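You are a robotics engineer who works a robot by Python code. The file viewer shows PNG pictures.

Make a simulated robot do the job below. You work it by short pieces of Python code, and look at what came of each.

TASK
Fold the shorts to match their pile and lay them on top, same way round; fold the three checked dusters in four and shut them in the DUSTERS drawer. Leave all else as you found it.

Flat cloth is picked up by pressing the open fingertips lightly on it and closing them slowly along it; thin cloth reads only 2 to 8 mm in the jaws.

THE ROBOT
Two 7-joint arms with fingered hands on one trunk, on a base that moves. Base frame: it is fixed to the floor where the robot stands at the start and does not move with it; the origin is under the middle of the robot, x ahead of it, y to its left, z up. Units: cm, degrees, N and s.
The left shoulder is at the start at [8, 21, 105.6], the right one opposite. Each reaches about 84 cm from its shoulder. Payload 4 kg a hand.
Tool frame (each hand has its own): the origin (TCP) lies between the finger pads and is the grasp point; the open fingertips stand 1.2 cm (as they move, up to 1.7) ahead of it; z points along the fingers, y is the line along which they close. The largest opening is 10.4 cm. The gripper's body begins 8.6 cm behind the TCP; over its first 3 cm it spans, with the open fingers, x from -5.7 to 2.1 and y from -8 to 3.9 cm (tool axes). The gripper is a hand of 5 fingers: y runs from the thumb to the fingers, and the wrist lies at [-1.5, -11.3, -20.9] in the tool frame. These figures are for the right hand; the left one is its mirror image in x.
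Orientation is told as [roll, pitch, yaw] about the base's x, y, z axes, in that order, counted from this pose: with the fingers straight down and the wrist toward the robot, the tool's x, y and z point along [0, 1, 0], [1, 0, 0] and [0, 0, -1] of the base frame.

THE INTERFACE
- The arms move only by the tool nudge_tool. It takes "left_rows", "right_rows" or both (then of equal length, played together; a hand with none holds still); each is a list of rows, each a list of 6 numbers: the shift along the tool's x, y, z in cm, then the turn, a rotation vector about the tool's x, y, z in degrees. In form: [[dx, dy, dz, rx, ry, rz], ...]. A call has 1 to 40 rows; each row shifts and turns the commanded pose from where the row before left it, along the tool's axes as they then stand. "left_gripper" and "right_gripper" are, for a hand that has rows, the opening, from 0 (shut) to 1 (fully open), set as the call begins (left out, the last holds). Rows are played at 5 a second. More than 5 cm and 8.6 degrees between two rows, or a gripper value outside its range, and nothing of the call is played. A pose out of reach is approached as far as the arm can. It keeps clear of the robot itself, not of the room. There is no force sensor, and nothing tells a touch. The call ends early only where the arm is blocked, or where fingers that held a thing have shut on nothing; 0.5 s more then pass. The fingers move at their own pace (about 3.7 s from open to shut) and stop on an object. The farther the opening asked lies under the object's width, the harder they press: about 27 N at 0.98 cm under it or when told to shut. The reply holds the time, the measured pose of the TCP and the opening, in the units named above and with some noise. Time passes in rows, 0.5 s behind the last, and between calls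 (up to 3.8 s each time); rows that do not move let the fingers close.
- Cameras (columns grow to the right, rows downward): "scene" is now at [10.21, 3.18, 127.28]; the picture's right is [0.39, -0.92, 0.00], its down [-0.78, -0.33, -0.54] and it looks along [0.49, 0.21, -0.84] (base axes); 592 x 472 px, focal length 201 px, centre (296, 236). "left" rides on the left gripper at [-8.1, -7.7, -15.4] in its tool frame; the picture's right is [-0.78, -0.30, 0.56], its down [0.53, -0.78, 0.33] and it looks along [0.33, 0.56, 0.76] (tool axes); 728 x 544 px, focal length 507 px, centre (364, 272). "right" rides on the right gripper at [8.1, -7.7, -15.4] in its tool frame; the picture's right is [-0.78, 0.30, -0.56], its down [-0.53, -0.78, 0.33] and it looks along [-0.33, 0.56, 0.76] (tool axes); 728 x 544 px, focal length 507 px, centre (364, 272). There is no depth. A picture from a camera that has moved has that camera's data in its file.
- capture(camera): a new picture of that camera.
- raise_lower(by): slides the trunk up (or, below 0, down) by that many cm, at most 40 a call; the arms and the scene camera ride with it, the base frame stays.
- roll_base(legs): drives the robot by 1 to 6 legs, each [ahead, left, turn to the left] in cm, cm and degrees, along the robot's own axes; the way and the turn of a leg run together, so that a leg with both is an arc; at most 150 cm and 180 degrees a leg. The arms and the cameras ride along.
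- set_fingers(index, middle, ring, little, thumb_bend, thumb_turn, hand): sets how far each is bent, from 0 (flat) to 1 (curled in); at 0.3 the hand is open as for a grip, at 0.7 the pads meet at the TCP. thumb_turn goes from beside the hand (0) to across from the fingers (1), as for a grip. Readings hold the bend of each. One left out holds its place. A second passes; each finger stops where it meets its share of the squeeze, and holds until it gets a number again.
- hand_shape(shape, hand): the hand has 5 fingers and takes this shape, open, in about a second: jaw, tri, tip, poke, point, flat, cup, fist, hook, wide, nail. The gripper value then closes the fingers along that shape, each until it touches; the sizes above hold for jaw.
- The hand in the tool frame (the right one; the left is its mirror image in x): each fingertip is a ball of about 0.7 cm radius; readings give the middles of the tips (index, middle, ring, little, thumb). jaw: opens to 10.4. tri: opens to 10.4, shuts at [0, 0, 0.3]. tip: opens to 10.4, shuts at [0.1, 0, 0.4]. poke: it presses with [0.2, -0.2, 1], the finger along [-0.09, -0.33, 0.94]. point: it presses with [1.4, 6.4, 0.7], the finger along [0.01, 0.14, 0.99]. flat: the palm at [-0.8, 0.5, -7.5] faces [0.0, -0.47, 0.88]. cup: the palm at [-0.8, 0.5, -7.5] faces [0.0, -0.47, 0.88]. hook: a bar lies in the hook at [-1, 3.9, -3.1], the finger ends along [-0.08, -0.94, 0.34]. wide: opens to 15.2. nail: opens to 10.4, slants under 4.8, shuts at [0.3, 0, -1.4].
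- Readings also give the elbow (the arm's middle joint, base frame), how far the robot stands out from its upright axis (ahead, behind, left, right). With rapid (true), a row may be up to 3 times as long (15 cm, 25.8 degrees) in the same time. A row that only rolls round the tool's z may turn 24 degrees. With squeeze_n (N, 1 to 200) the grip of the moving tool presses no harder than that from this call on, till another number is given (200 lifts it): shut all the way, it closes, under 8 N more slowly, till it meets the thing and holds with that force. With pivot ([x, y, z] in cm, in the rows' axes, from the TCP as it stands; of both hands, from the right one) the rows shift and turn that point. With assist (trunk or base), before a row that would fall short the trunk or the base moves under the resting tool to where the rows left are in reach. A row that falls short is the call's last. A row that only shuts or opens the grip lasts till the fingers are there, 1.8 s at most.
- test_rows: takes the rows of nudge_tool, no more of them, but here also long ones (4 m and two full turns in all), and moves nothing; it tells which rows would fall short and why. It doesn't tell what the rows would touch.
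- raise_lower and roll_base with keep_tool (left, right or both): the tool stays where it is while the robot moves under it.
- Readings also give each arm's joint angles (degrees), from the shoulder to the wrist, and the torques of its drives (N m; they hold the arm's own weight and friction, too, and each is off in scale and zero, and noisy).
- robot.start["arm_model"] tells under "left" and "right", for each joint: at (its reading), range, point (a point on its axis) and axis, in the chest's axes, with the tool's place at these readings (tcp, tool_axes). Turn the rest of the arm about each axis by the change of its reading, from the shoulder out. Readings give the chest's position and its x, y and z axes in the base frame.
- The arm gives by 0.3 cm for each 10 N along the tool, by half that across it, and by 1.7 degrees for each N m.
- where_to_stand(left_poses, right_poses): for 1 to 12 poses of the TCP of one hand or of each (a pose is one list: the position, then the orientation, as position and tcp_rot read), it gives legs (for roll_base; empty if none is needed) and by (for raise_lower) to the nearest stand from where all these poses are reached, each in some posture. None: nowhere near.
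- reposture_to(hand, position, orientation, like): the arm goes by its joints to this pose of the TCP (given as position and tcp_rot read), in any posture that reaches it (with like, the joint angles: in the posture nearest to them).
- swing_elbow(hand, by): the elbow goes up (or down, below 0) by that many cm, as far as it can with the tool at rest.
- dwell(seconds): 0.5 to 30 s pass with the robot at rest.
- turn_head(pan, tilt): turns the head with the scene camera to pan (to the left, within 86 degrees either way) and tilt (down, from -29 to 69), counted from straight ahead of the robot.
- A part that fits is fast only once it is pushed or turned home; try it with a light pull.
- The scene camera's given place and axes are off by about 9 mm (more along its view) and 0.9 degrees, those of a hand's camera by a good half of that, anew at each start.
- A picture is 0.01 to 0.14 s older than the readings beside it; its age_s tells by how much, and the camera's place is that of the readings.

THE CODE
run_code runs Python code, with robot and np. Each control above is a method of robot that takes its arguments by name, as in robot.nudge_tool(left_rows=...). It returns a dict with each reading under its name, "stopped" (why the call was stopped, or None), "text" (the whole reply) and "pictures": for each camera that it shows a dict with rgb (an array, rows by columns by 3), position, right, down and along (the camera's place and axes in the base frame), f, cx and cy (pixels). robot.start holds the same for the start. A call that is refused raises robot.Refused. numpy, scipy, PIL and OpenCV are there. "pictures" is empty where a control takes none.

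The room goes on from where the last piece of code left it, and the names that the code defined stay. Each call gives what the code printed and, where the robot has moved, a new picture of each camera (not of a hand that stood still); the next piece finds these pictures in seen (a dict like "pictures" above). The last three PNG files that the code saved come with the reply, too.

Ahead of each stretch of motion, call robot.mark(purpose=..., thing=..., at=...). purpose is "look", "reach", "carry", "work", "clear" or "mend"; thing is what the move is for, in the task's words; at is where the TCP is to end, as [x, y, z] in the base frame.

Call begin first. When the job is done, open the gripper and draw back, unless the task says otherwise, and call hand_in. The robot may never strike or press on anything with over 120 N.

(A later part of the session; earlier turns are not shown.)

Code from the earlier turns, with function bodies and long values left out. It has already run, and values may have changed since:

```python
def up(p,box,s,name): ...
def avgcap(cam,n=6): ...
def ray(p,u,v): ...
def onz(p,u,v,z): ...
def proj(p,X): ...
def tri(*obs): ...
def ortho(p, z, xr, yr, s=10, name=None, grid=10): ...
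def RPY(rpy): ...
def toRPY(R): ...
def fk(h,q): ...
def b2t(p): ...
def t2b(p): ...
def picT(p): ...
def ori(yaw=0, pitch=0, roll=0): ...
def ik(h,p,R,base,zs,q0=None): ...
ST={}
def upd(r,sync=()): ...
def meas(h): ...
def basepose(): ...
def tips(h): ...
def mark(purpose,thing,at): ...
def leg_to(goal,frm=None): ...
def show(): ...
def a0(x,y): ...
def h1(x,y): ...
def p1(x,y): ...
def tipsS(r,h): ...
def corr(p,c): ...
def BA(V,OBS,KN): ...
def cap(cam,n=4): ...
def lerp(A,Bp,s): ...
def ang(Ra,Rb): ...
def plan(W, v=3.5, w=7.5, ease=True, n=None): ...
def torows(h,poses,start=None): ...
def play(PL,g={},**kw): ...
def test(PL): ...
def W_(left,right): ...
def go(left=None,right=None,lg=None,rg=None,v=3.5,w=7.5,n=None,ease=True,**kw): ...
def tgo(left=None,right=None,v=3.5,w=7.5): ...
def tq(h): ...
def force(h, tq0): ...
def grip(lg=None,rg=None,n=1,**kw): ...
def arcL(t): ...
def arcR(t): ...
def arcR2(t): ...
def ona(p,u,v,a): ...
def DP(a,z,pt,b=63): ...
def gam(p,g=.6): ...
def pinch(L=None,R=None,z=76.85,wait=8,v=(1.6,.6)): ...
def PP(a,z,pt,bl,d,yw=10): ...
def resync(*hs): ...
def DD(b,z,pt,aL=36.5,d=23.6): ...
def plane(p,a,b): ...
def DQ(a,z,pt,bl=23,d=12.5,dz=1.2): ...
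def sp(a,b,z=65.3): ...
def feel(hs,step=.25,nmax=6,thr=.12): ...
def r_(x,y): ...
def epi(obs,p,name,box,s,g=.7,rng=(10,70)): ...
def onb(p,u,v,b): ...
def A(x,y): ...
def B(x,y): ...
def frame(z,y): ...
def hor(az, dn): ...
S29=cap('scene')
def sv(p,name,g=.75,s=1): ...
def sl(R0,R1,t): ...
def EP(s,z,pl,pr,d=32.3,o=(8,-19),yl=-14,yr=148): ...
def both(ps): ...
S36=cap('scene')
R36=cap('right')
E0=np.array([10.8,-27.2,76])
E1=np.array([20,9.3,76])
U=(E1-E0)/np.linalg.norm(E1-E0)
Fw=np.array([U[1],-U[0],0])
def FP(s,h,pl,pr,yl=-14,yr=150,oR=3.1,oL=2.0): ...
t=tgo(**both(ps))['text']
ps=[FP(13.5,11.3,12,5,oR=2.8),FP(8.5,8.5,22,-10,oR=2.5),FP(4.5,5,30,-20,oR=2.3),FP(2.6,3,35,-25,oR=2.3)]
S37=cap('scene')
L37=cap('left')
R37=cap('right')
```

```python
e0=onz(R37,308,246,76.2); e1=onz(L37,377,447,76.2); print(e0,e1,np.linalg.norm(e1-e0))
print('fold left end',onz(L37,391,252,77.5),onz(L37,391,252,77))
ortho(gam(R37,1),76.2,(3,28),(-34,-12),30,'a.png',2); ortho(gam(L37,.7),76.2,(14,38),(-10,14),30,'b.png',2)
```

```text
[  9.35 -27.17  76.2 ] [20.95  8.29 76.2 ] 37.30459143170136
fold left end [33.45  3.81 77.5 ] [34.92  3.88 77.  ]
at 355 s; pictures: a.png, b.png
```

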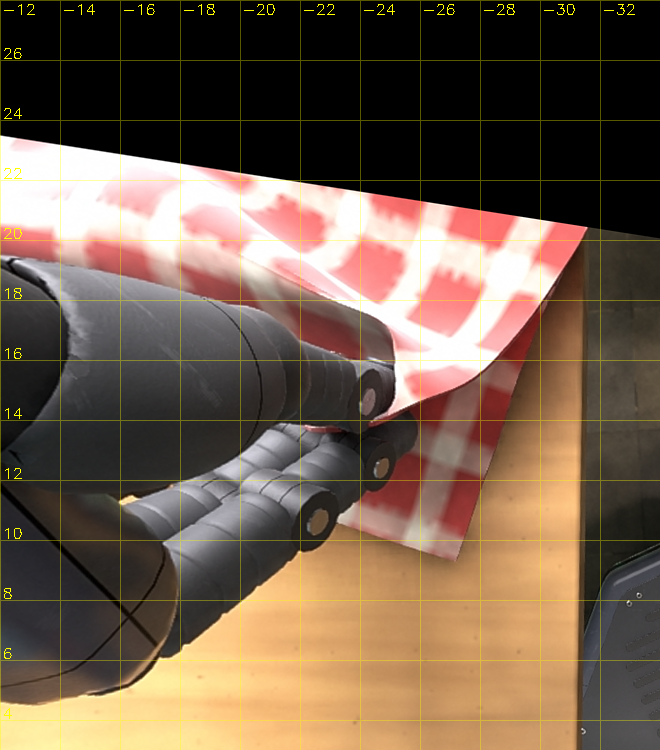

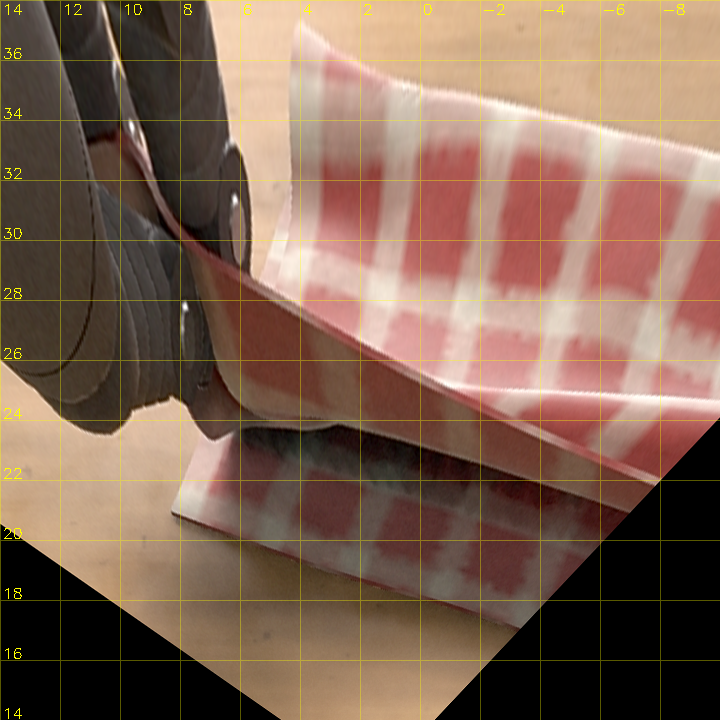

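```python
E0=np.array([9.35,-27.2,76]);E1=np.array([20.95,8.3,76]); U=(E1-E0)/np.linalg.norm(E1-E0); Fw=np.array([U[1],-U[0],0])
land=FP(1.8,2.2,35,-25,oR=2.2,oL=1.8); land=((land[0][0]+[0,0,.25],land[0][1]),land[1])
out=[FP(-1,2.6,35,-25,oR=2.2,oL=1.8),FP(-3.5,4.5,35,-22,oR=2.2,oL=1.8),FP(-4,11,25,-5,oR=1,oL=0,yl=0,yr=125)]
t=tgo(**both([land]+out))['text']; assert 'every' in t
go(**both([land]),v=1.2)
mark('clear','red checked duster',out[-1][1][0])
grip(lg=.3,rg=.3,n=2)
go(**both(out),v=[1.5,2,3])
S38=cap('scene'); L38=cap('left'); R38=cap('right'); ortho(gam(S38,.8),76.5,(-5,50),(-35,25),14,'a.png',5); show()
```

```text
TEST 8 rows: every row is in reach
left fingertips at the last pose, as now bent (base frame): [[66.0, 29.7, 86.6], [66.0, 31.9, 86.5], [65.8, 33.3, 86.9], [65.8, 34.9, 88.1], [65.8, 30.8, 87.2]]
right fingertips at the last pose, as now bent (base frame): [[48.1, -2.2, 86.4], [49.8, -1.4, 86.2], [51.5, -1.0, 86.9], [52.7, -0.1, 88.1], [49.2, -2.6, 86.6]]
t 359.8 base [-12.92 -50.09  25.  ] chest z 117.29
left [17.21  9.7  86.89] z [ 0.42  0.01 -0.91] y [ 0.91 -0.    0.42] w 3.27 err [ 0.06  0.16 -0.11] q [ 77.  37. -48.  79.  78. -66. -59.] elb [-19.78 -11.75  92.5 ]
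right [  5.84 -25.3   86.96] z [ 0.05 -0.08 -1.  ] y [-0.57  0.82 -0.09] w 3.08 err [-0.01 -0.3  -0.04] q [-28.  30. -28.  99.  35. -98. -31.] elb [ 11.7  -55.99  90.3 ]
at 360 s; pictures: scene, right, left, a.png
```

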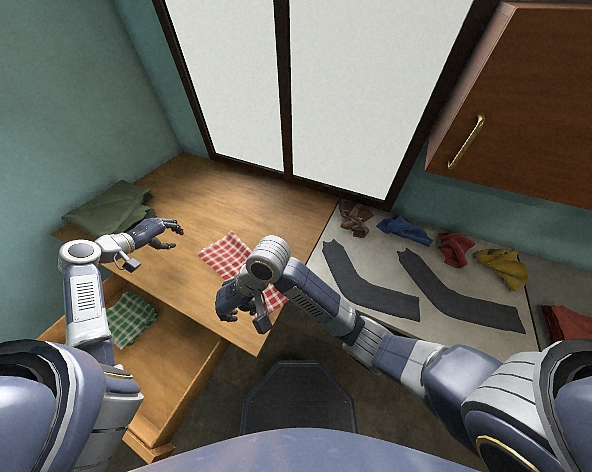

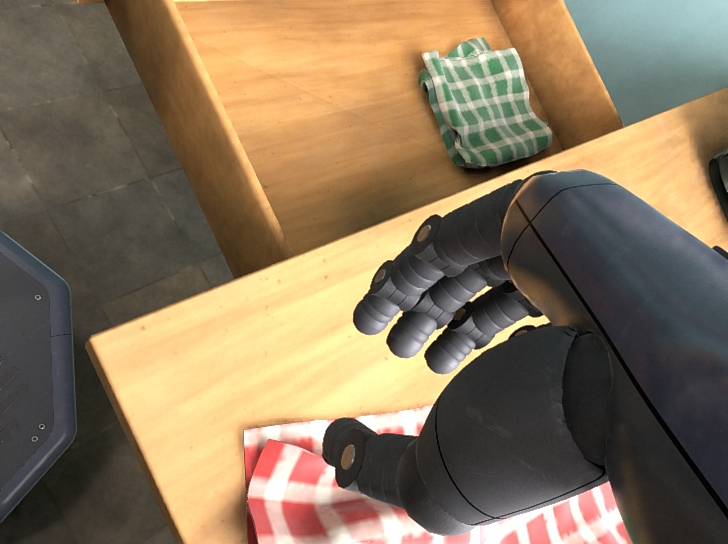

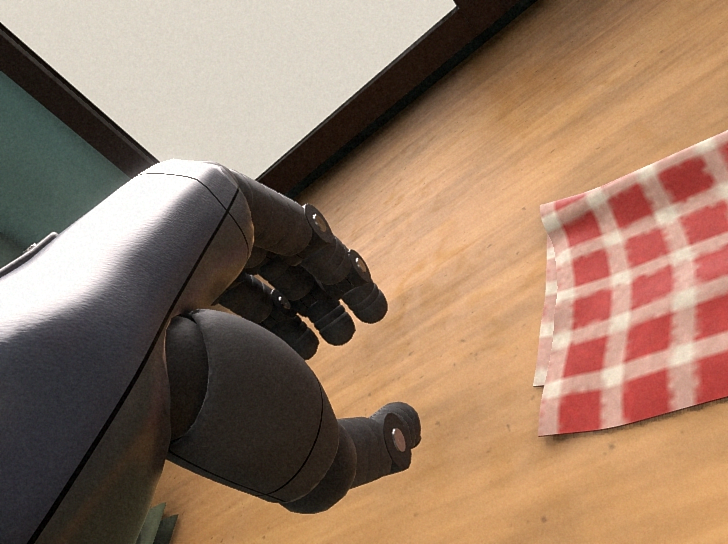

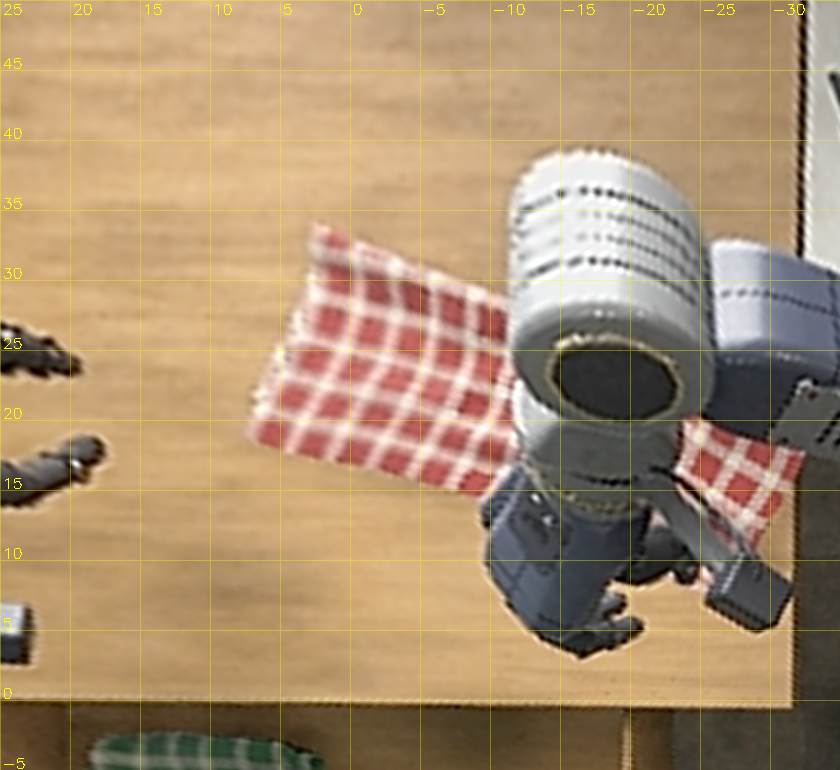

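```python
print('L top',onz(L38,538,435,76.5),'L bot',onz(L38,533,385,76.2),'L fold',onz(L38,540,206,77.3))
print('R top',onz(R38,268,439,76.6),'R bot',onz(R38,244,429,76.2))
ortho(gam(L38,.8),76.4,(12,38),(-8,14),30,'a.png',2); ortho(gam(R38,1.2),76.4,(2,24),(-34,-8),30,'b.png',2)
```

```text
L top [18.74  7.73 76.5 ] L bot [21.72  7.12 76.2 ] L fold [33.61  1.84 77.3 ]
R top [  7.89 -26.03  76.6 ] R bot [  6.88 -26.78  76.2 ]
at 360 s; pictures: a.png, b.png
```

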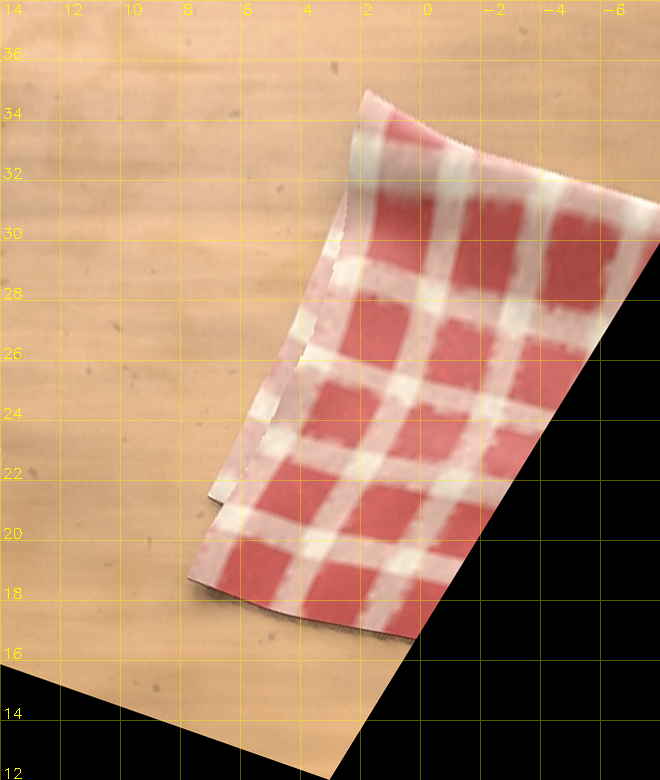

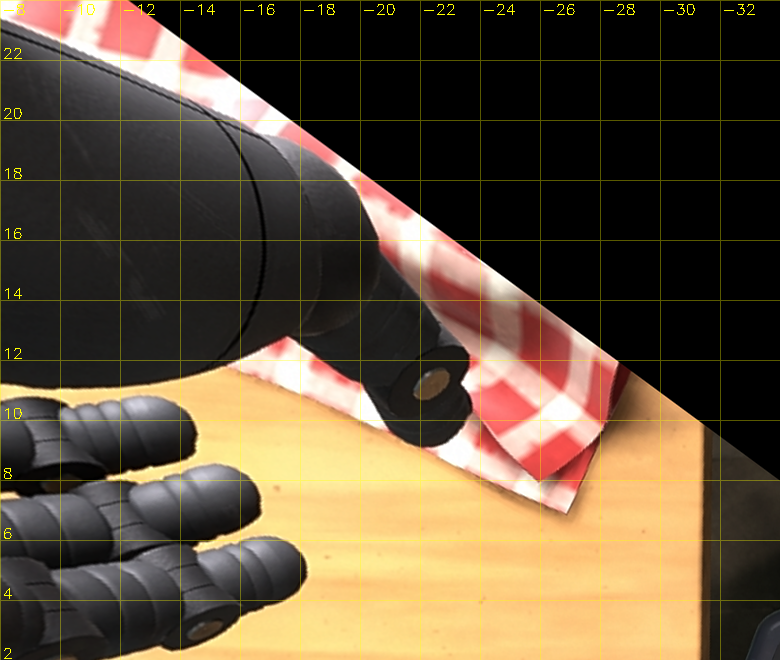

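```python
W=[((9,-33,95),ori(95,10)),((16,-50,100),ori(55,25))]
assert 'every' in tgo(right=W)['text']
mark('clear','red checked duster',W[-1][0])
go(right=W[:1],ease=False); R39=cap('right',1)
go(right=W[1:])
S39=cap('scene',8); ortho(gam(S39,.8),76.5,(0,42),(-36,14),20,'a.png',5); sv(R39,'b.png',1); show()
```

```text
TEST 12 rows: right hand would fall short: row 8, 9, 10, 11, 12 (row 8: the arm would meet the robot's body; short by 3.1 cm and 7.0 degrees; the last pose is in reach with the trunk moved by 15.0 cm; with assist the robot looks for a place from which the rows are in reach)
right fingertips at the last pose, as now bent (base frame): [[56.4, -26.4, 100.7], [57.6, -27.6, 100.7], [58.7, -28.9, 101.1], [59.6, -30.1, 102.4], [53.9, -29.9, 98.8]]
Traceback (most recent call last):
  File "code115", line 2, in <module>
    assert 'every' in tgo(right=W)['text']
           ^^^^^^^^^^^^^^^^^^^^^^^^^^^^^^^
AssertionError
at 360 s; pictures: scene
```

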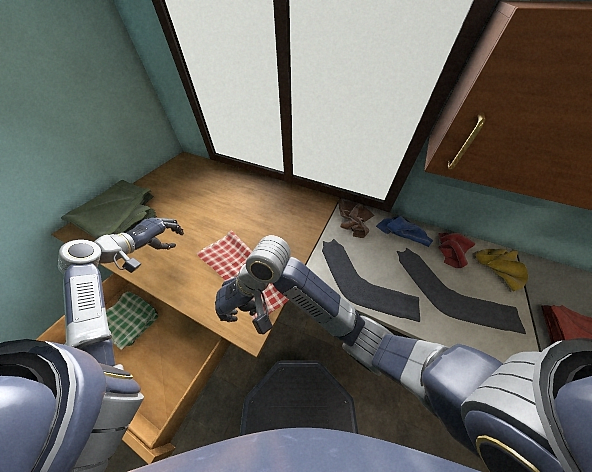

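```python
print('cupboard corner',tri((S29,405.5,206),(S36,426,168)), 'handle',tri((S29,423.5,206),(S36,449,166)))
for W in ([((14,-33,92),ori(100,10)),((26,-48,92),ori(60,20))],[((14,-33,92),ori(100,10)),((24,-50,90),ori(70,15))]):
    print(tgo(right=W)['text'][:40])
```

```text
cupboard corner (array([ 47.77, -55.14, 112.96]), [0.12, 0.12]) handle (array([ 47.71, -59.15, 114.56]), [0.1, 0.1])
TEST 11 rows: every row is in reach
right fingertips at the last pose, as now bent (base frame): [[66.4, -25.9, 92.5], [67.8, -26.9, 92.5], [69.0, -28.1, 92.9], [70.0, -29.2, 94.1], [64.1, -29.7, 91.0]]
every row is in reach
right fingertips a
TEST 11 rows: every row is in reach
right fingertips at the last pose, as now bent (base frame): [[63.8, -27.4, 90.3], [65.3, -28.2, 90.3], [66.7, -29.1, 90.7], [68.0, -29.9, 92.0], [62.1, -31.7, 89.2]]
every row is in reach
right fingertips a
at 360 s; pictures: scene
```

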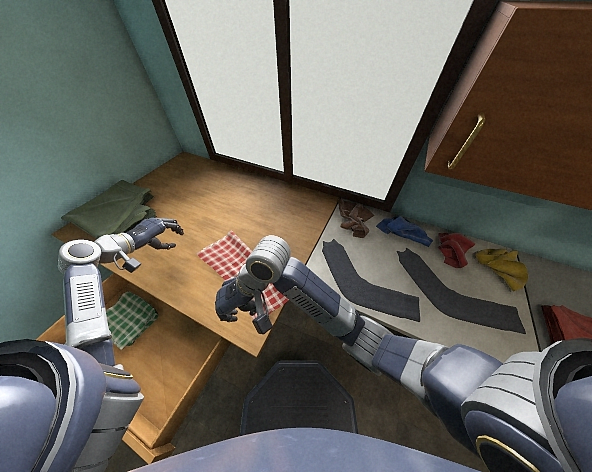

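```python
W=[((14,-33,92),ori(100,10)),((26,-48,92),ori(60,20))]
mark('clear','red checked duster',W[-1][0])
go(right=W)
S39=cap('scene',8); ortho(gam(S39,.8),76.5,(0,42),(-36,14),20,'a.png',5); show()
```

```text
t 362.6 base [-12.92 -50.08  25.  ] chest z 117.29
left [17.19  9.68 86.92] z [ 0.42  0.01 -0.91] y [ 0.91 -0.    0.42] w 3.27 err [ 0.04  0.13 -0.08] q [ 77.  37. -48.  78.  78. -66. -59.] elb [-19.78 -11.75  92.5 ]
right [ 25.94 -48.38  92.07] z [ 0.17  0.29 -0.94] y [0.47 0.82 0.34] w 3.08 err [-0.06 -0.38  0.07] q [ 12. -10.   7. 138.  44. -86. -40.] elb [ -4.19 -67.36  88.2 ]
at 363 s; pictures: scene, right, a.png
```

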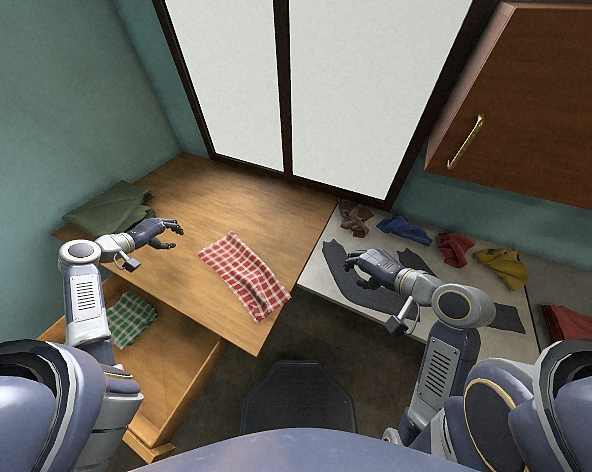

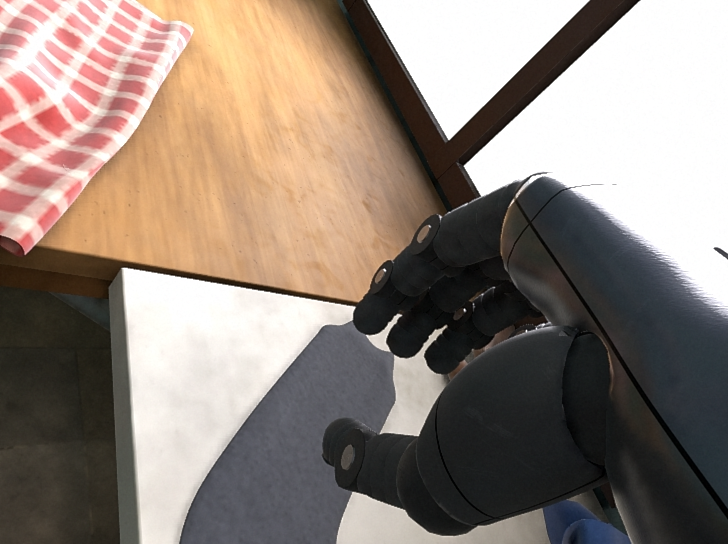

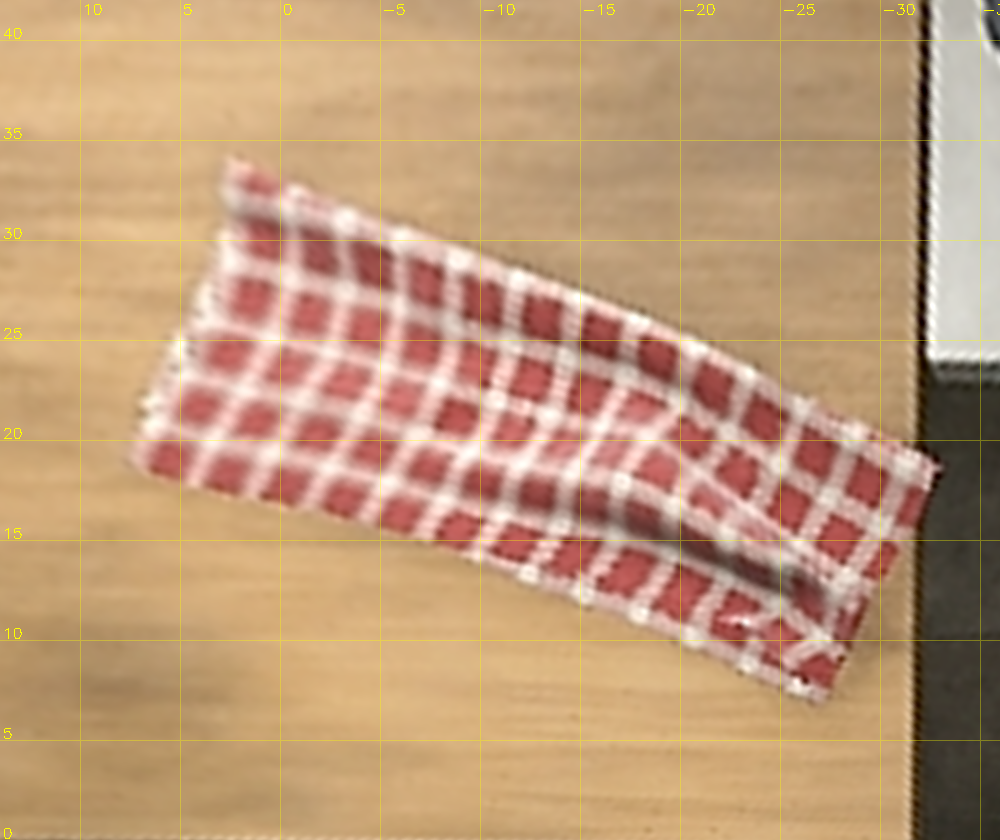

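```python
u_=np.array([np.cos(np.radians(68)),np.sin(np.radians(68)),0]); f_=np.array([u_[1],-u_[0],0])
C=-4.5*u_+24*f_; print(C)
PR=ori(68,2)
Wp=[((19,-2,88),ori(35,12)),((C[0],C[1],82),PR),((C[0],C[1],77.3),PR)]
Wl=[((C[0],C[1],100),ori(68,12)),((0,-10,100),ori(30,12)),((-15,-8,96),ori(0,10))]
for dz in (0,6):
    Wd=[((-18,-8,84+dz),ori(0,5)),((-19.5,-8,81.5+dz),ori(0,5)),((-15.5,-8,76.5+dz),ori(0,5)),((-11,-8,71+dz),ori(0,8)),((-7.5,-8,67.3+dz),ori(0,10))]
    print(dz,tgo(left=Wp+Wl+Wd,v=5,w=8.5)['text'][:400])
```

```text
[ 20.57 -13.16   0.  ]
TEST 30 rows: left hand would fall short: row 17, 18, 19, 20, 21, 22, 23, 24, 25, 26 (row 17: the arm would meet the robot's body; short by 0.6 cm and 1.0 degrees; another posture of the arm reaches the last pose; with assist the robot looks for a place from which the rows are in reach)
left fingertips at the last pose, as now bent (base frame): [[40.7, 16.1, 67.1], [41.0, 17.8, 67.1], [41.1, 19.4, 67.5], [41.4, 21.0, 68.7], [36.2, 17.4, 66.4]]
0 left hand would fall short: row 17, 18, 19, 20, 21, 22, 23, 24, 25, 26 (row 17: the arm would meet the robot's body; short by 0.6 cm and 1.0 degrees; another posture of the arm reaches the last pose; with assist the robot looks for a place from which the rows are in reach)
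left fingertips at the last pose, as now bent (base frame): [[40.7, 16.1, 67.1], [41.0, 17.8, 67.1], [41.1, 19.4, 67.5], [41.4
TEST 29 rows: left hand would fall short: row 18, 19, 20, 21, 22, 23, 24, 25 (row 18: the arm would meet the robot's body; short by 4.6 cm and 8.0 degrees; another posture of the arm reaches the last pose; with assist the robot looks for a place from which the rows are in reach)
left fingertips at the last pose, as now bent (base frame): [[40.7, 16.1, 73.1], [41.0, 17.8, 73.1], [41.1, 19.3, 73.5], [41.4, 20.9, 74.8], [36.2, 17.4, 72.4]]
6 left hand would fall short: row 18, 19, 20, 21, 22, 23, 24, 25 (row 18: the arm would meet the robot's body; short by 4.6 cm and 8.0 degrees; another posture of the arm reaches the last pose; with assist the robot looks for a place from which the rows are in reach)
left fingertips at the last pose, as now bent (base frame): [[40.7, 16.1, 73.1], [41.0, 17.8, 73.1], [41.1, 19.3, 73.5], [41.4, 20.9,
at 363 s; pictures: scene
```

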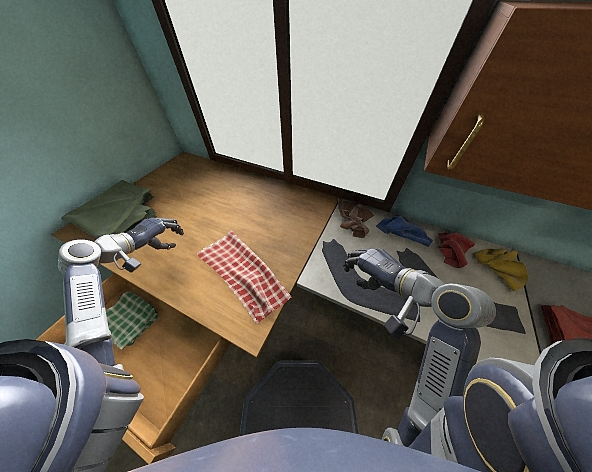

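```python
mark('reach','red checked duster',(C[0],C[1],77.2))
go(left=[((19,-3,87),ori(38,12)),((C[0],C[1],81.5),PR)],lg=.45)
L40=cap('left'); sv(L40,'a.png')
T0=pinch(L=((C[0],C[1],77.2),PR)); show()
```

```text
left press [0.92 0.45 9.31] tips z [76.43 76.39 76.85 78.03 76.24]
t 366.9 base [-12.92 -50.09  25.  ] chest z 117.31
left [ 20.62 -13.02  77.39] z [ 0.02  0.04 -1.  ] y [0.38 0.93 0.04] w 4.7 err [0.05 0.15 0.19] q [ 39.  13. -64. 100. -24. -90.  66.] elb [-13.73 -21.77  87.9 ]
right [ 25.91 -48.49  92.09] z [ 0.17  0.29 -0.94] y [0.47 0.82 0.34] w 3.08 err [-0.09 -0.49  0.09] q [ 12. -10.   7. 138.  44. -86. -40.] elb [ -4.19 -67.36  88.2 ]
at 367 s; pictures: scene, left, a.png
```

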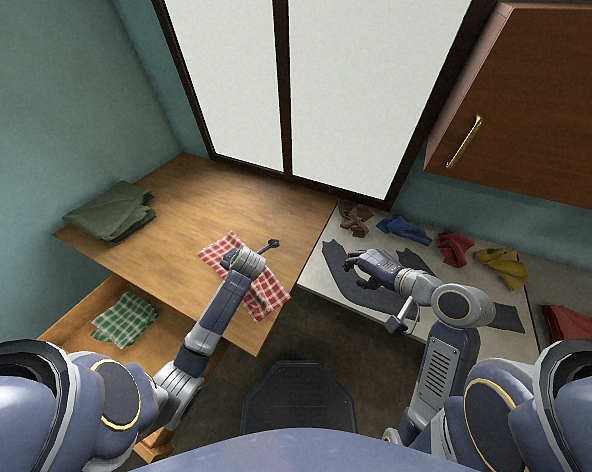

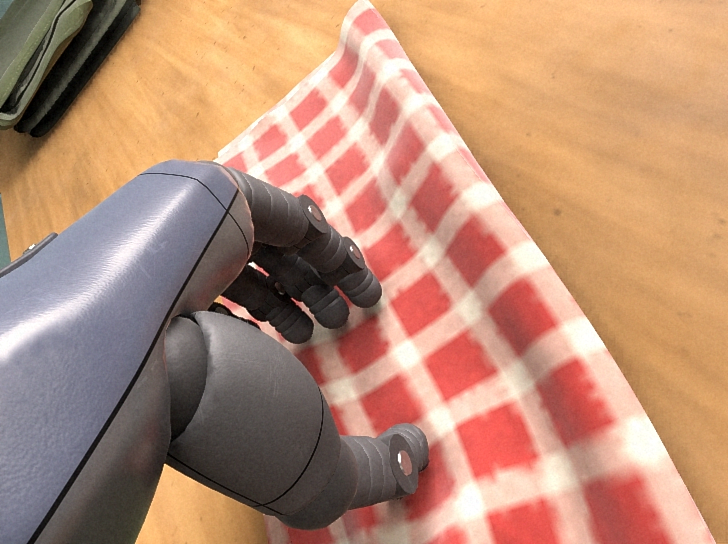

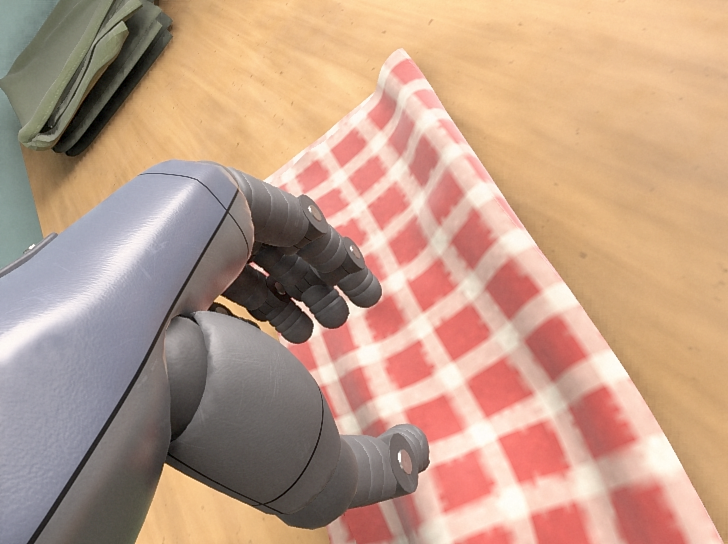

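```python
mark('work','red checked duster',(C[0],C[1],84))
go(left=[((C[0],C[1],77.2),ori(68,7))],lg=0,n=8,ease=False); grip(lg=0,n=1)
La=cap('left',1); sv(La,'a.png'); print(ST['left_opening'] if 'left_opening' in ST else '')
go(left=[((C[0],C[1],83),ori(68,7))],v=1.5)
S41=cap('scene'); up(gam(S41,.8),(180,210,310,340),6,'b.png'); show()
```

```text
t 371.2 base [-12.92 -50.09  25.  ] chest z 117.28
left [ 20.65 -12.97  82.76] z [ 0.04  0.12 -0.99] y [0.37 0.92 0.13] w 0.32 err [ 0.09  0.19 -0.24] q [  35.   18.  -65.  107.  -26. -100.   66.] elb [-12.12 -19.71  88.5 ]
right [ 25.94 -48.42  92.06] z [ 0.17  0.29 -0.94] y [0.47 0.82 0.34] w 3.08 err [-0.06 -0.42  0.06] q [ 12. -10.   7. 138.  44. -86. -39.] elb [ -4.19 -67.36  88.1 ]
at 371 s; pictures: scene, left, a.png, b.png
```

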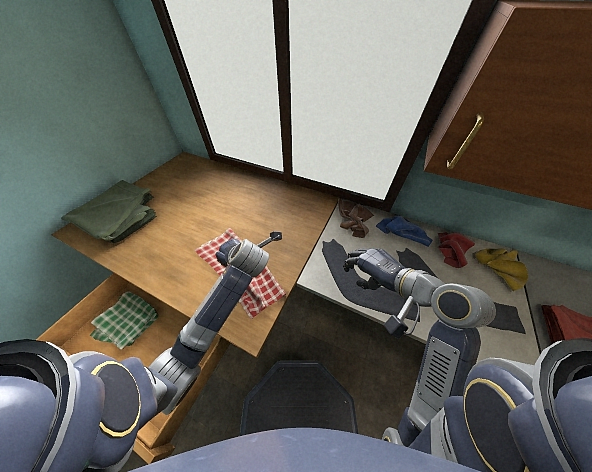

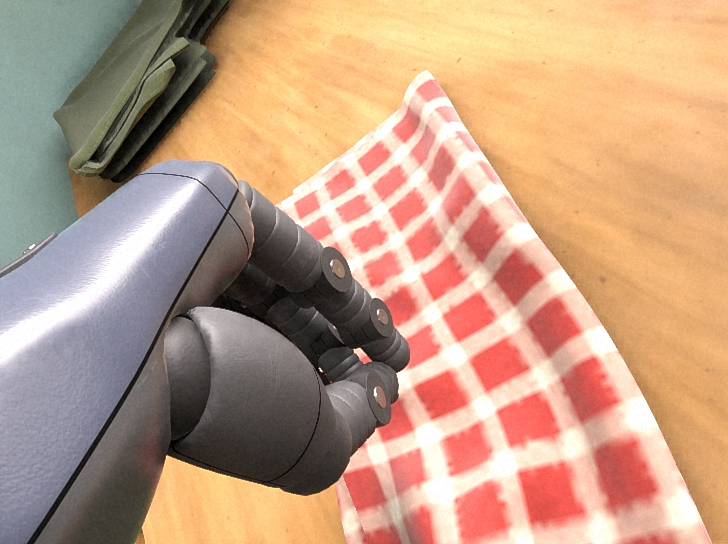

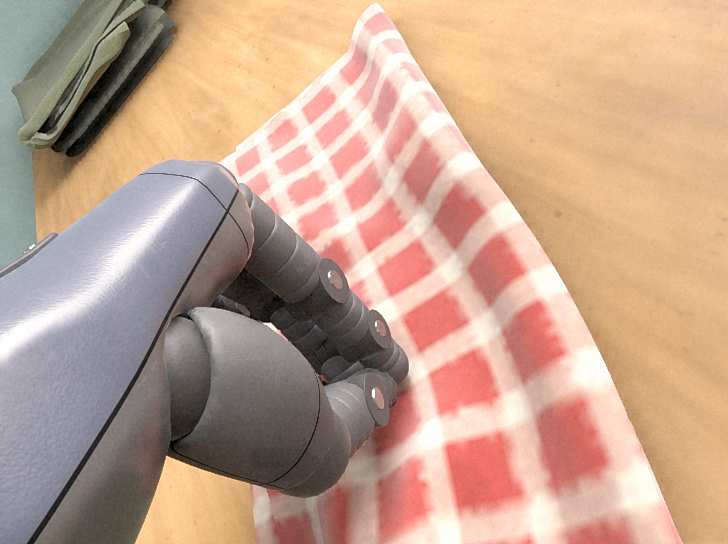

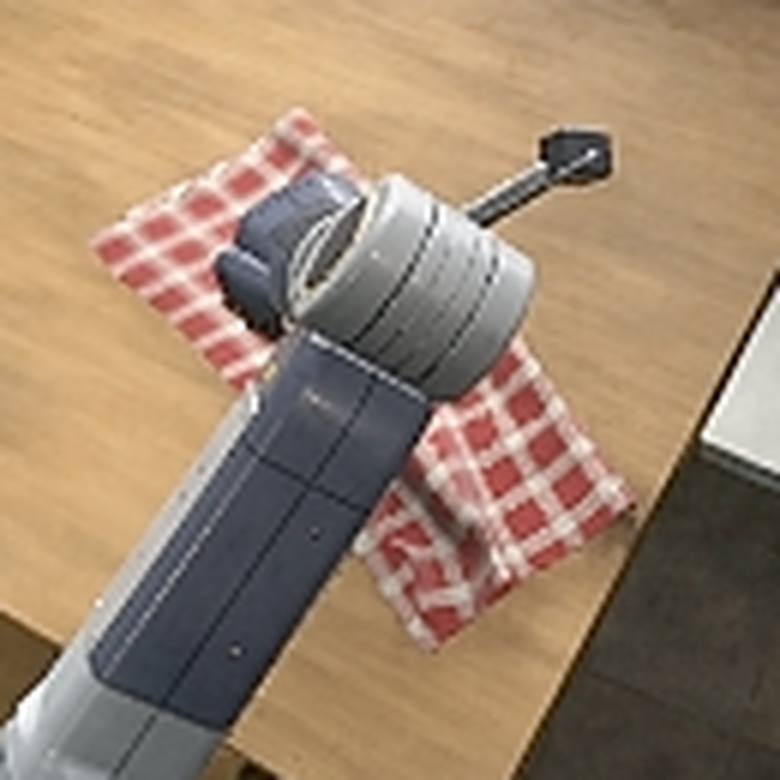

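```python
L41=cap('left')
ortho(gam(S41,.8),76.5,(0,42),(-36,14),20,'a.png',5); ortho(gam(L41,1),76.5,(10,42),(-22,14),24,'b.png',2)
def sp(x,y): return (180+x/6,210+y/6)
for nm,(x,y),z in (('Ltop',(90,243),76.5),('Lfold',(298,108),77.3),('Rfree',(432,655),76.2),('Rfold',(636,503),77.3)):
    X=onz(S41,*sp(x,y),z); print(nm,X,'u',X@u_,'n',X@f_)
```

```text
Ltop [19.74  9.07 76.5 ] u 15.804018478611962 n 14.90618089038214
Lfold [34.3   3.25 77.3 ] u 15.8666485600465 n 30.584589712157495
Rfree [  7.49 -24.91  76.2 ] u -20.290298450792086 n 16.280089250109295
Rfold [ 18.75 -30.98  77.3 ] u -21.704430166335975 n 28.992755875081
at 371 s; pictures: a.png, b.png
```

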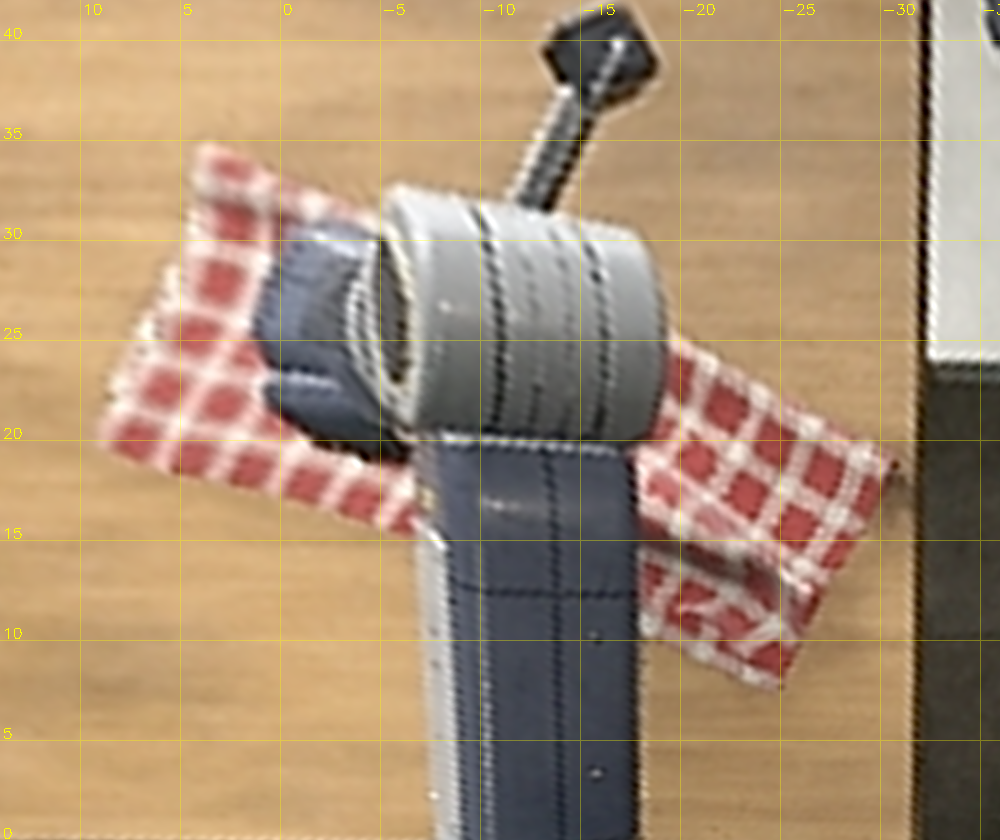

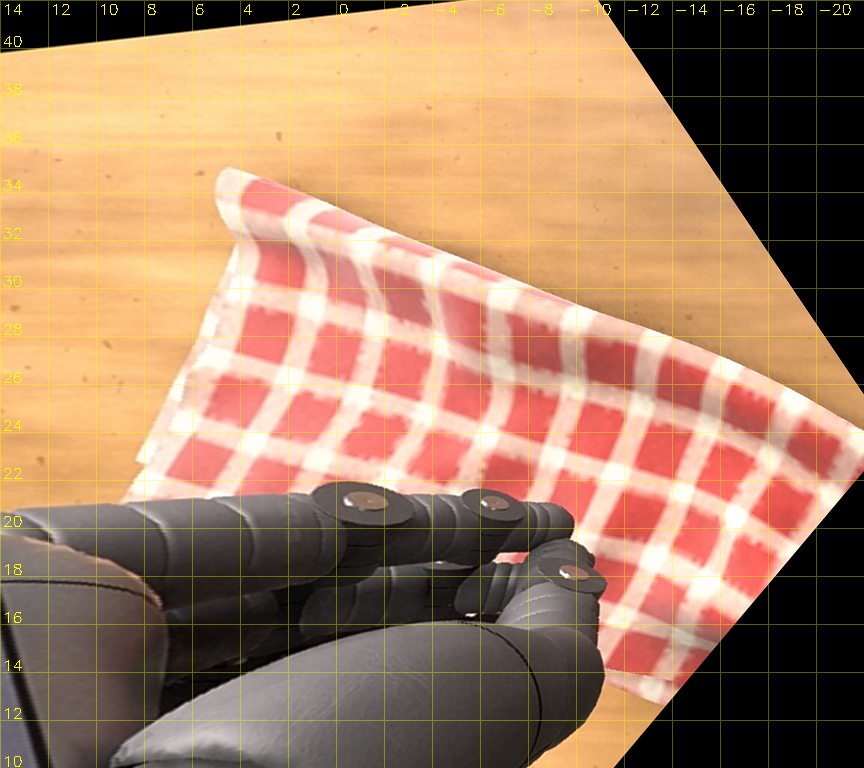

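```python
C=-2.9*u_+24.3*f_; PR=ori(68,.3)
mark('mend','red checked duster',(C[0],C[1],77.2))
go(left=[((C[0],C[1],80),PR)],lg=.68,n=8)
print(meas('left')[0],tips('left'))
T0=pinch(L=((C[0],C[1],77.05),PR)); show()
```

```text
[ 21.47 -11.55  79.74] [[ 23.66  -7.87  79.36]
 [ 22.01  -7.33  79.41]
 [ 20.6   -6.52  79.73]
 [ 19.2   -5.98  81.  ]
 [ 19.8  -15.48  79.41]]
left press [-1.34 -0.03  9.36] tips z [76.19 76.31 76.56 77.83 76.21]
t 374.6 base [-12.92 -50.09  25.  ] chest z 117.29
left [ 21.52 -11.46  77.28] z [ 0.    0.01 -1.  ] y [0.38 0.93 0.01] w 6.94 err [0.08 0.33 0.23] q [ 37.  17. -61.  98. -20. -90.  65.] elb [-12.64 -20.29  88.3 ]
right [ 25.93 -48.46  92.03] z [ 0.17  0.29 -0.94] y [0.47 0.82 0.34] w 3.08 err [-0.07 -0.46  0.03] q [ 12. -10.   7. 138.  44. -86. -40.] elb [ -4.19 -67.36  88.1 ]
at 375 s; pictures: scene, left
```

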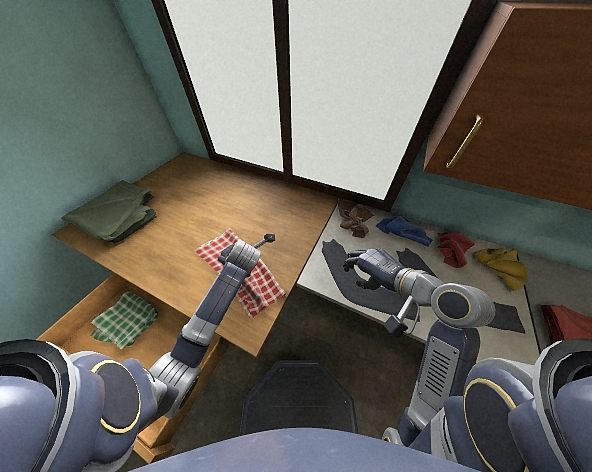

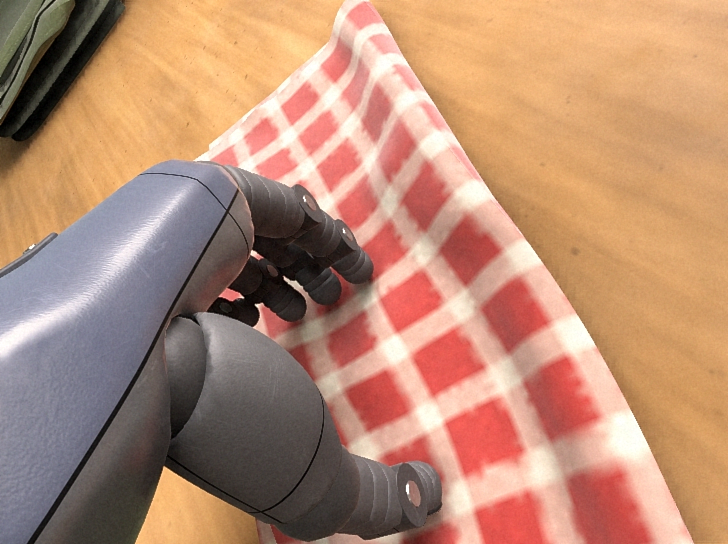

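```python
go(left=[((C[0],C[1],76.95),PR)],lg=.36,n=5,ease=False)
print(force('left',T0['left']),tips('left')[:,2]-.7); show()
```

```text
[0.67 3.07 9.87] [76.29 76.27 76.59 77.83 76.4 ]
t 376.9 base [-12.92 -50.08  25.  ] chest z 117.28
left [ 21.59 -11.31  77.27] z [ 0.01  0.02 -1.  ] y [0.37 0.93 0.02] w 1.59 err [0.15 0.48 0.32] q [ 37.  17. -61.  97. -20. -90.  65.] elb [-12.74 -20.31  88.3 ]
right [ 25.93 -48.43  92.05] z [ 0.17  0.29 -0.94] y [0.47 0.82 0.34] w 3.08 err [-0.07 -0.43  0.05] q [ 12. -10.   7. 138.  44. -86. -39.] elb [ -4.09 -67.34  88.1 ]
at 377 s; pictures: scene, left
```

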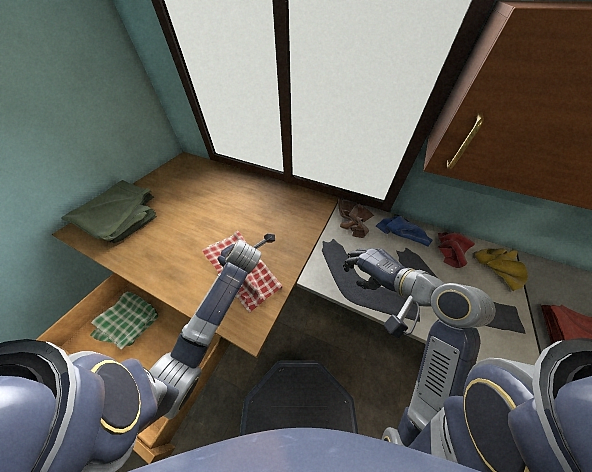

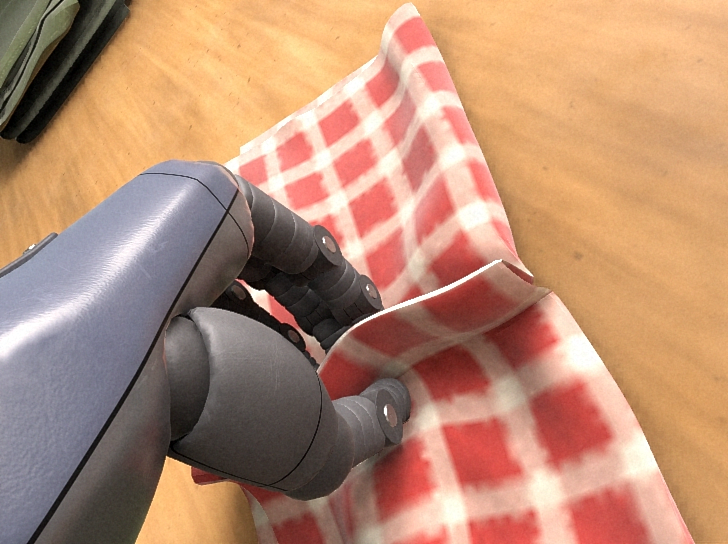

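```python
mark('work','red checked duster',(C[0],C[1],98))
grip(lg=0,n=1)
go(left=[((C[0],C[1],84),ori(68,2))],v=1.6,ease=False)
Lb=cap('left',1); sv(Lb,'a.png',1); show()
R42=cap('right'); sv(R42,'b.png',1)
```

```text
t 379.5 base [-12.92 -50.08  25.  ] chest z 117.23
left [ 21.46 -11.57  83.77] z [ 0.01  0.03 -1.  ] y [0.37 0.93 0.03] w 0.0 err [ 0.01  0.23 -0.23] q [  33.   24.  -59.  105.  -16. -103.   64.] elb [-10.14 -17.39  89.5 ]
right [ 25.94 -48.41  92.07] z [ 0.17  0.29 -0.94] y [0.47 0.82 0.34] w 3.08 err [-0.06 -0.41  0.07] q [ 12. -10.   7. 138.  44. -86. -39.] elb [ -4.09 -67.34  88.1 ]
at 380 s; pictures: scene, left, a.png, b.png
```

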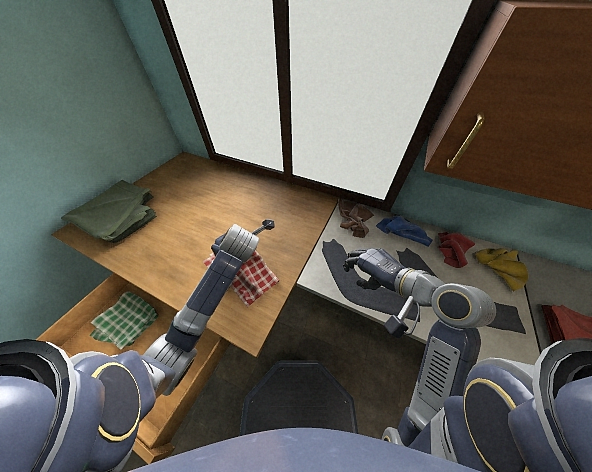

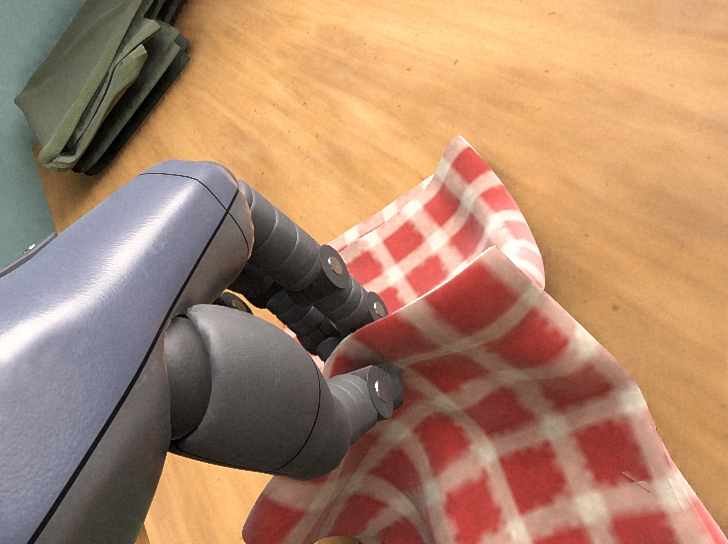

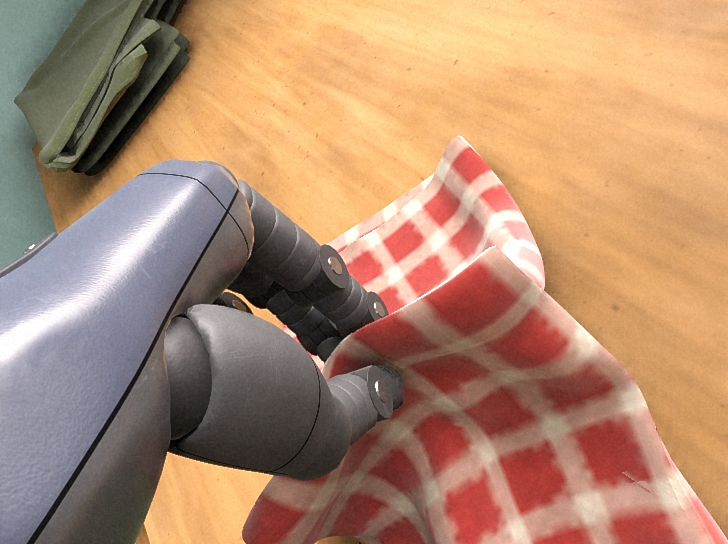

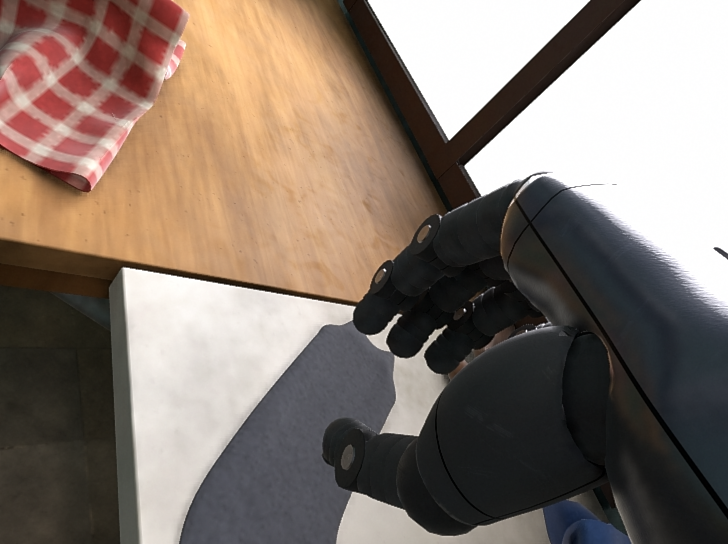

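```python
go(left=[((C[0],C[1],96),ori(68,4))],v=2)
S43=cap('scene',6); up(gam(S43,.8),(170,170,310,320),6,'a.png'); show()
```

```text
t 381.8 base [-12.92 -50.08  25.  ] chest z 117.32
left [ 21.52 -11.68  95.78] z [ 0.02  0.07 -1.  ] y [0.38 0.92 0.07] w 0.0 err [ 0.08  0.11 -0.22] q [ -10.   32.   -7.  112.  -35. -115.   36.] elb [ -1.24 -24.15  90.7 ]
right [ 25.95 -48.43  92.05] z [ 0.17  0.29 -0.94] y [0.47 0.82 0.34] w 3.08 err [-0.05 -0.43  0.05] q [ 12. -10.   7. 138.  44. -86. -40.] elb [ -4.29 -67.37  88.2 ]
at 383 s; pictures: scene, left, a.png
```

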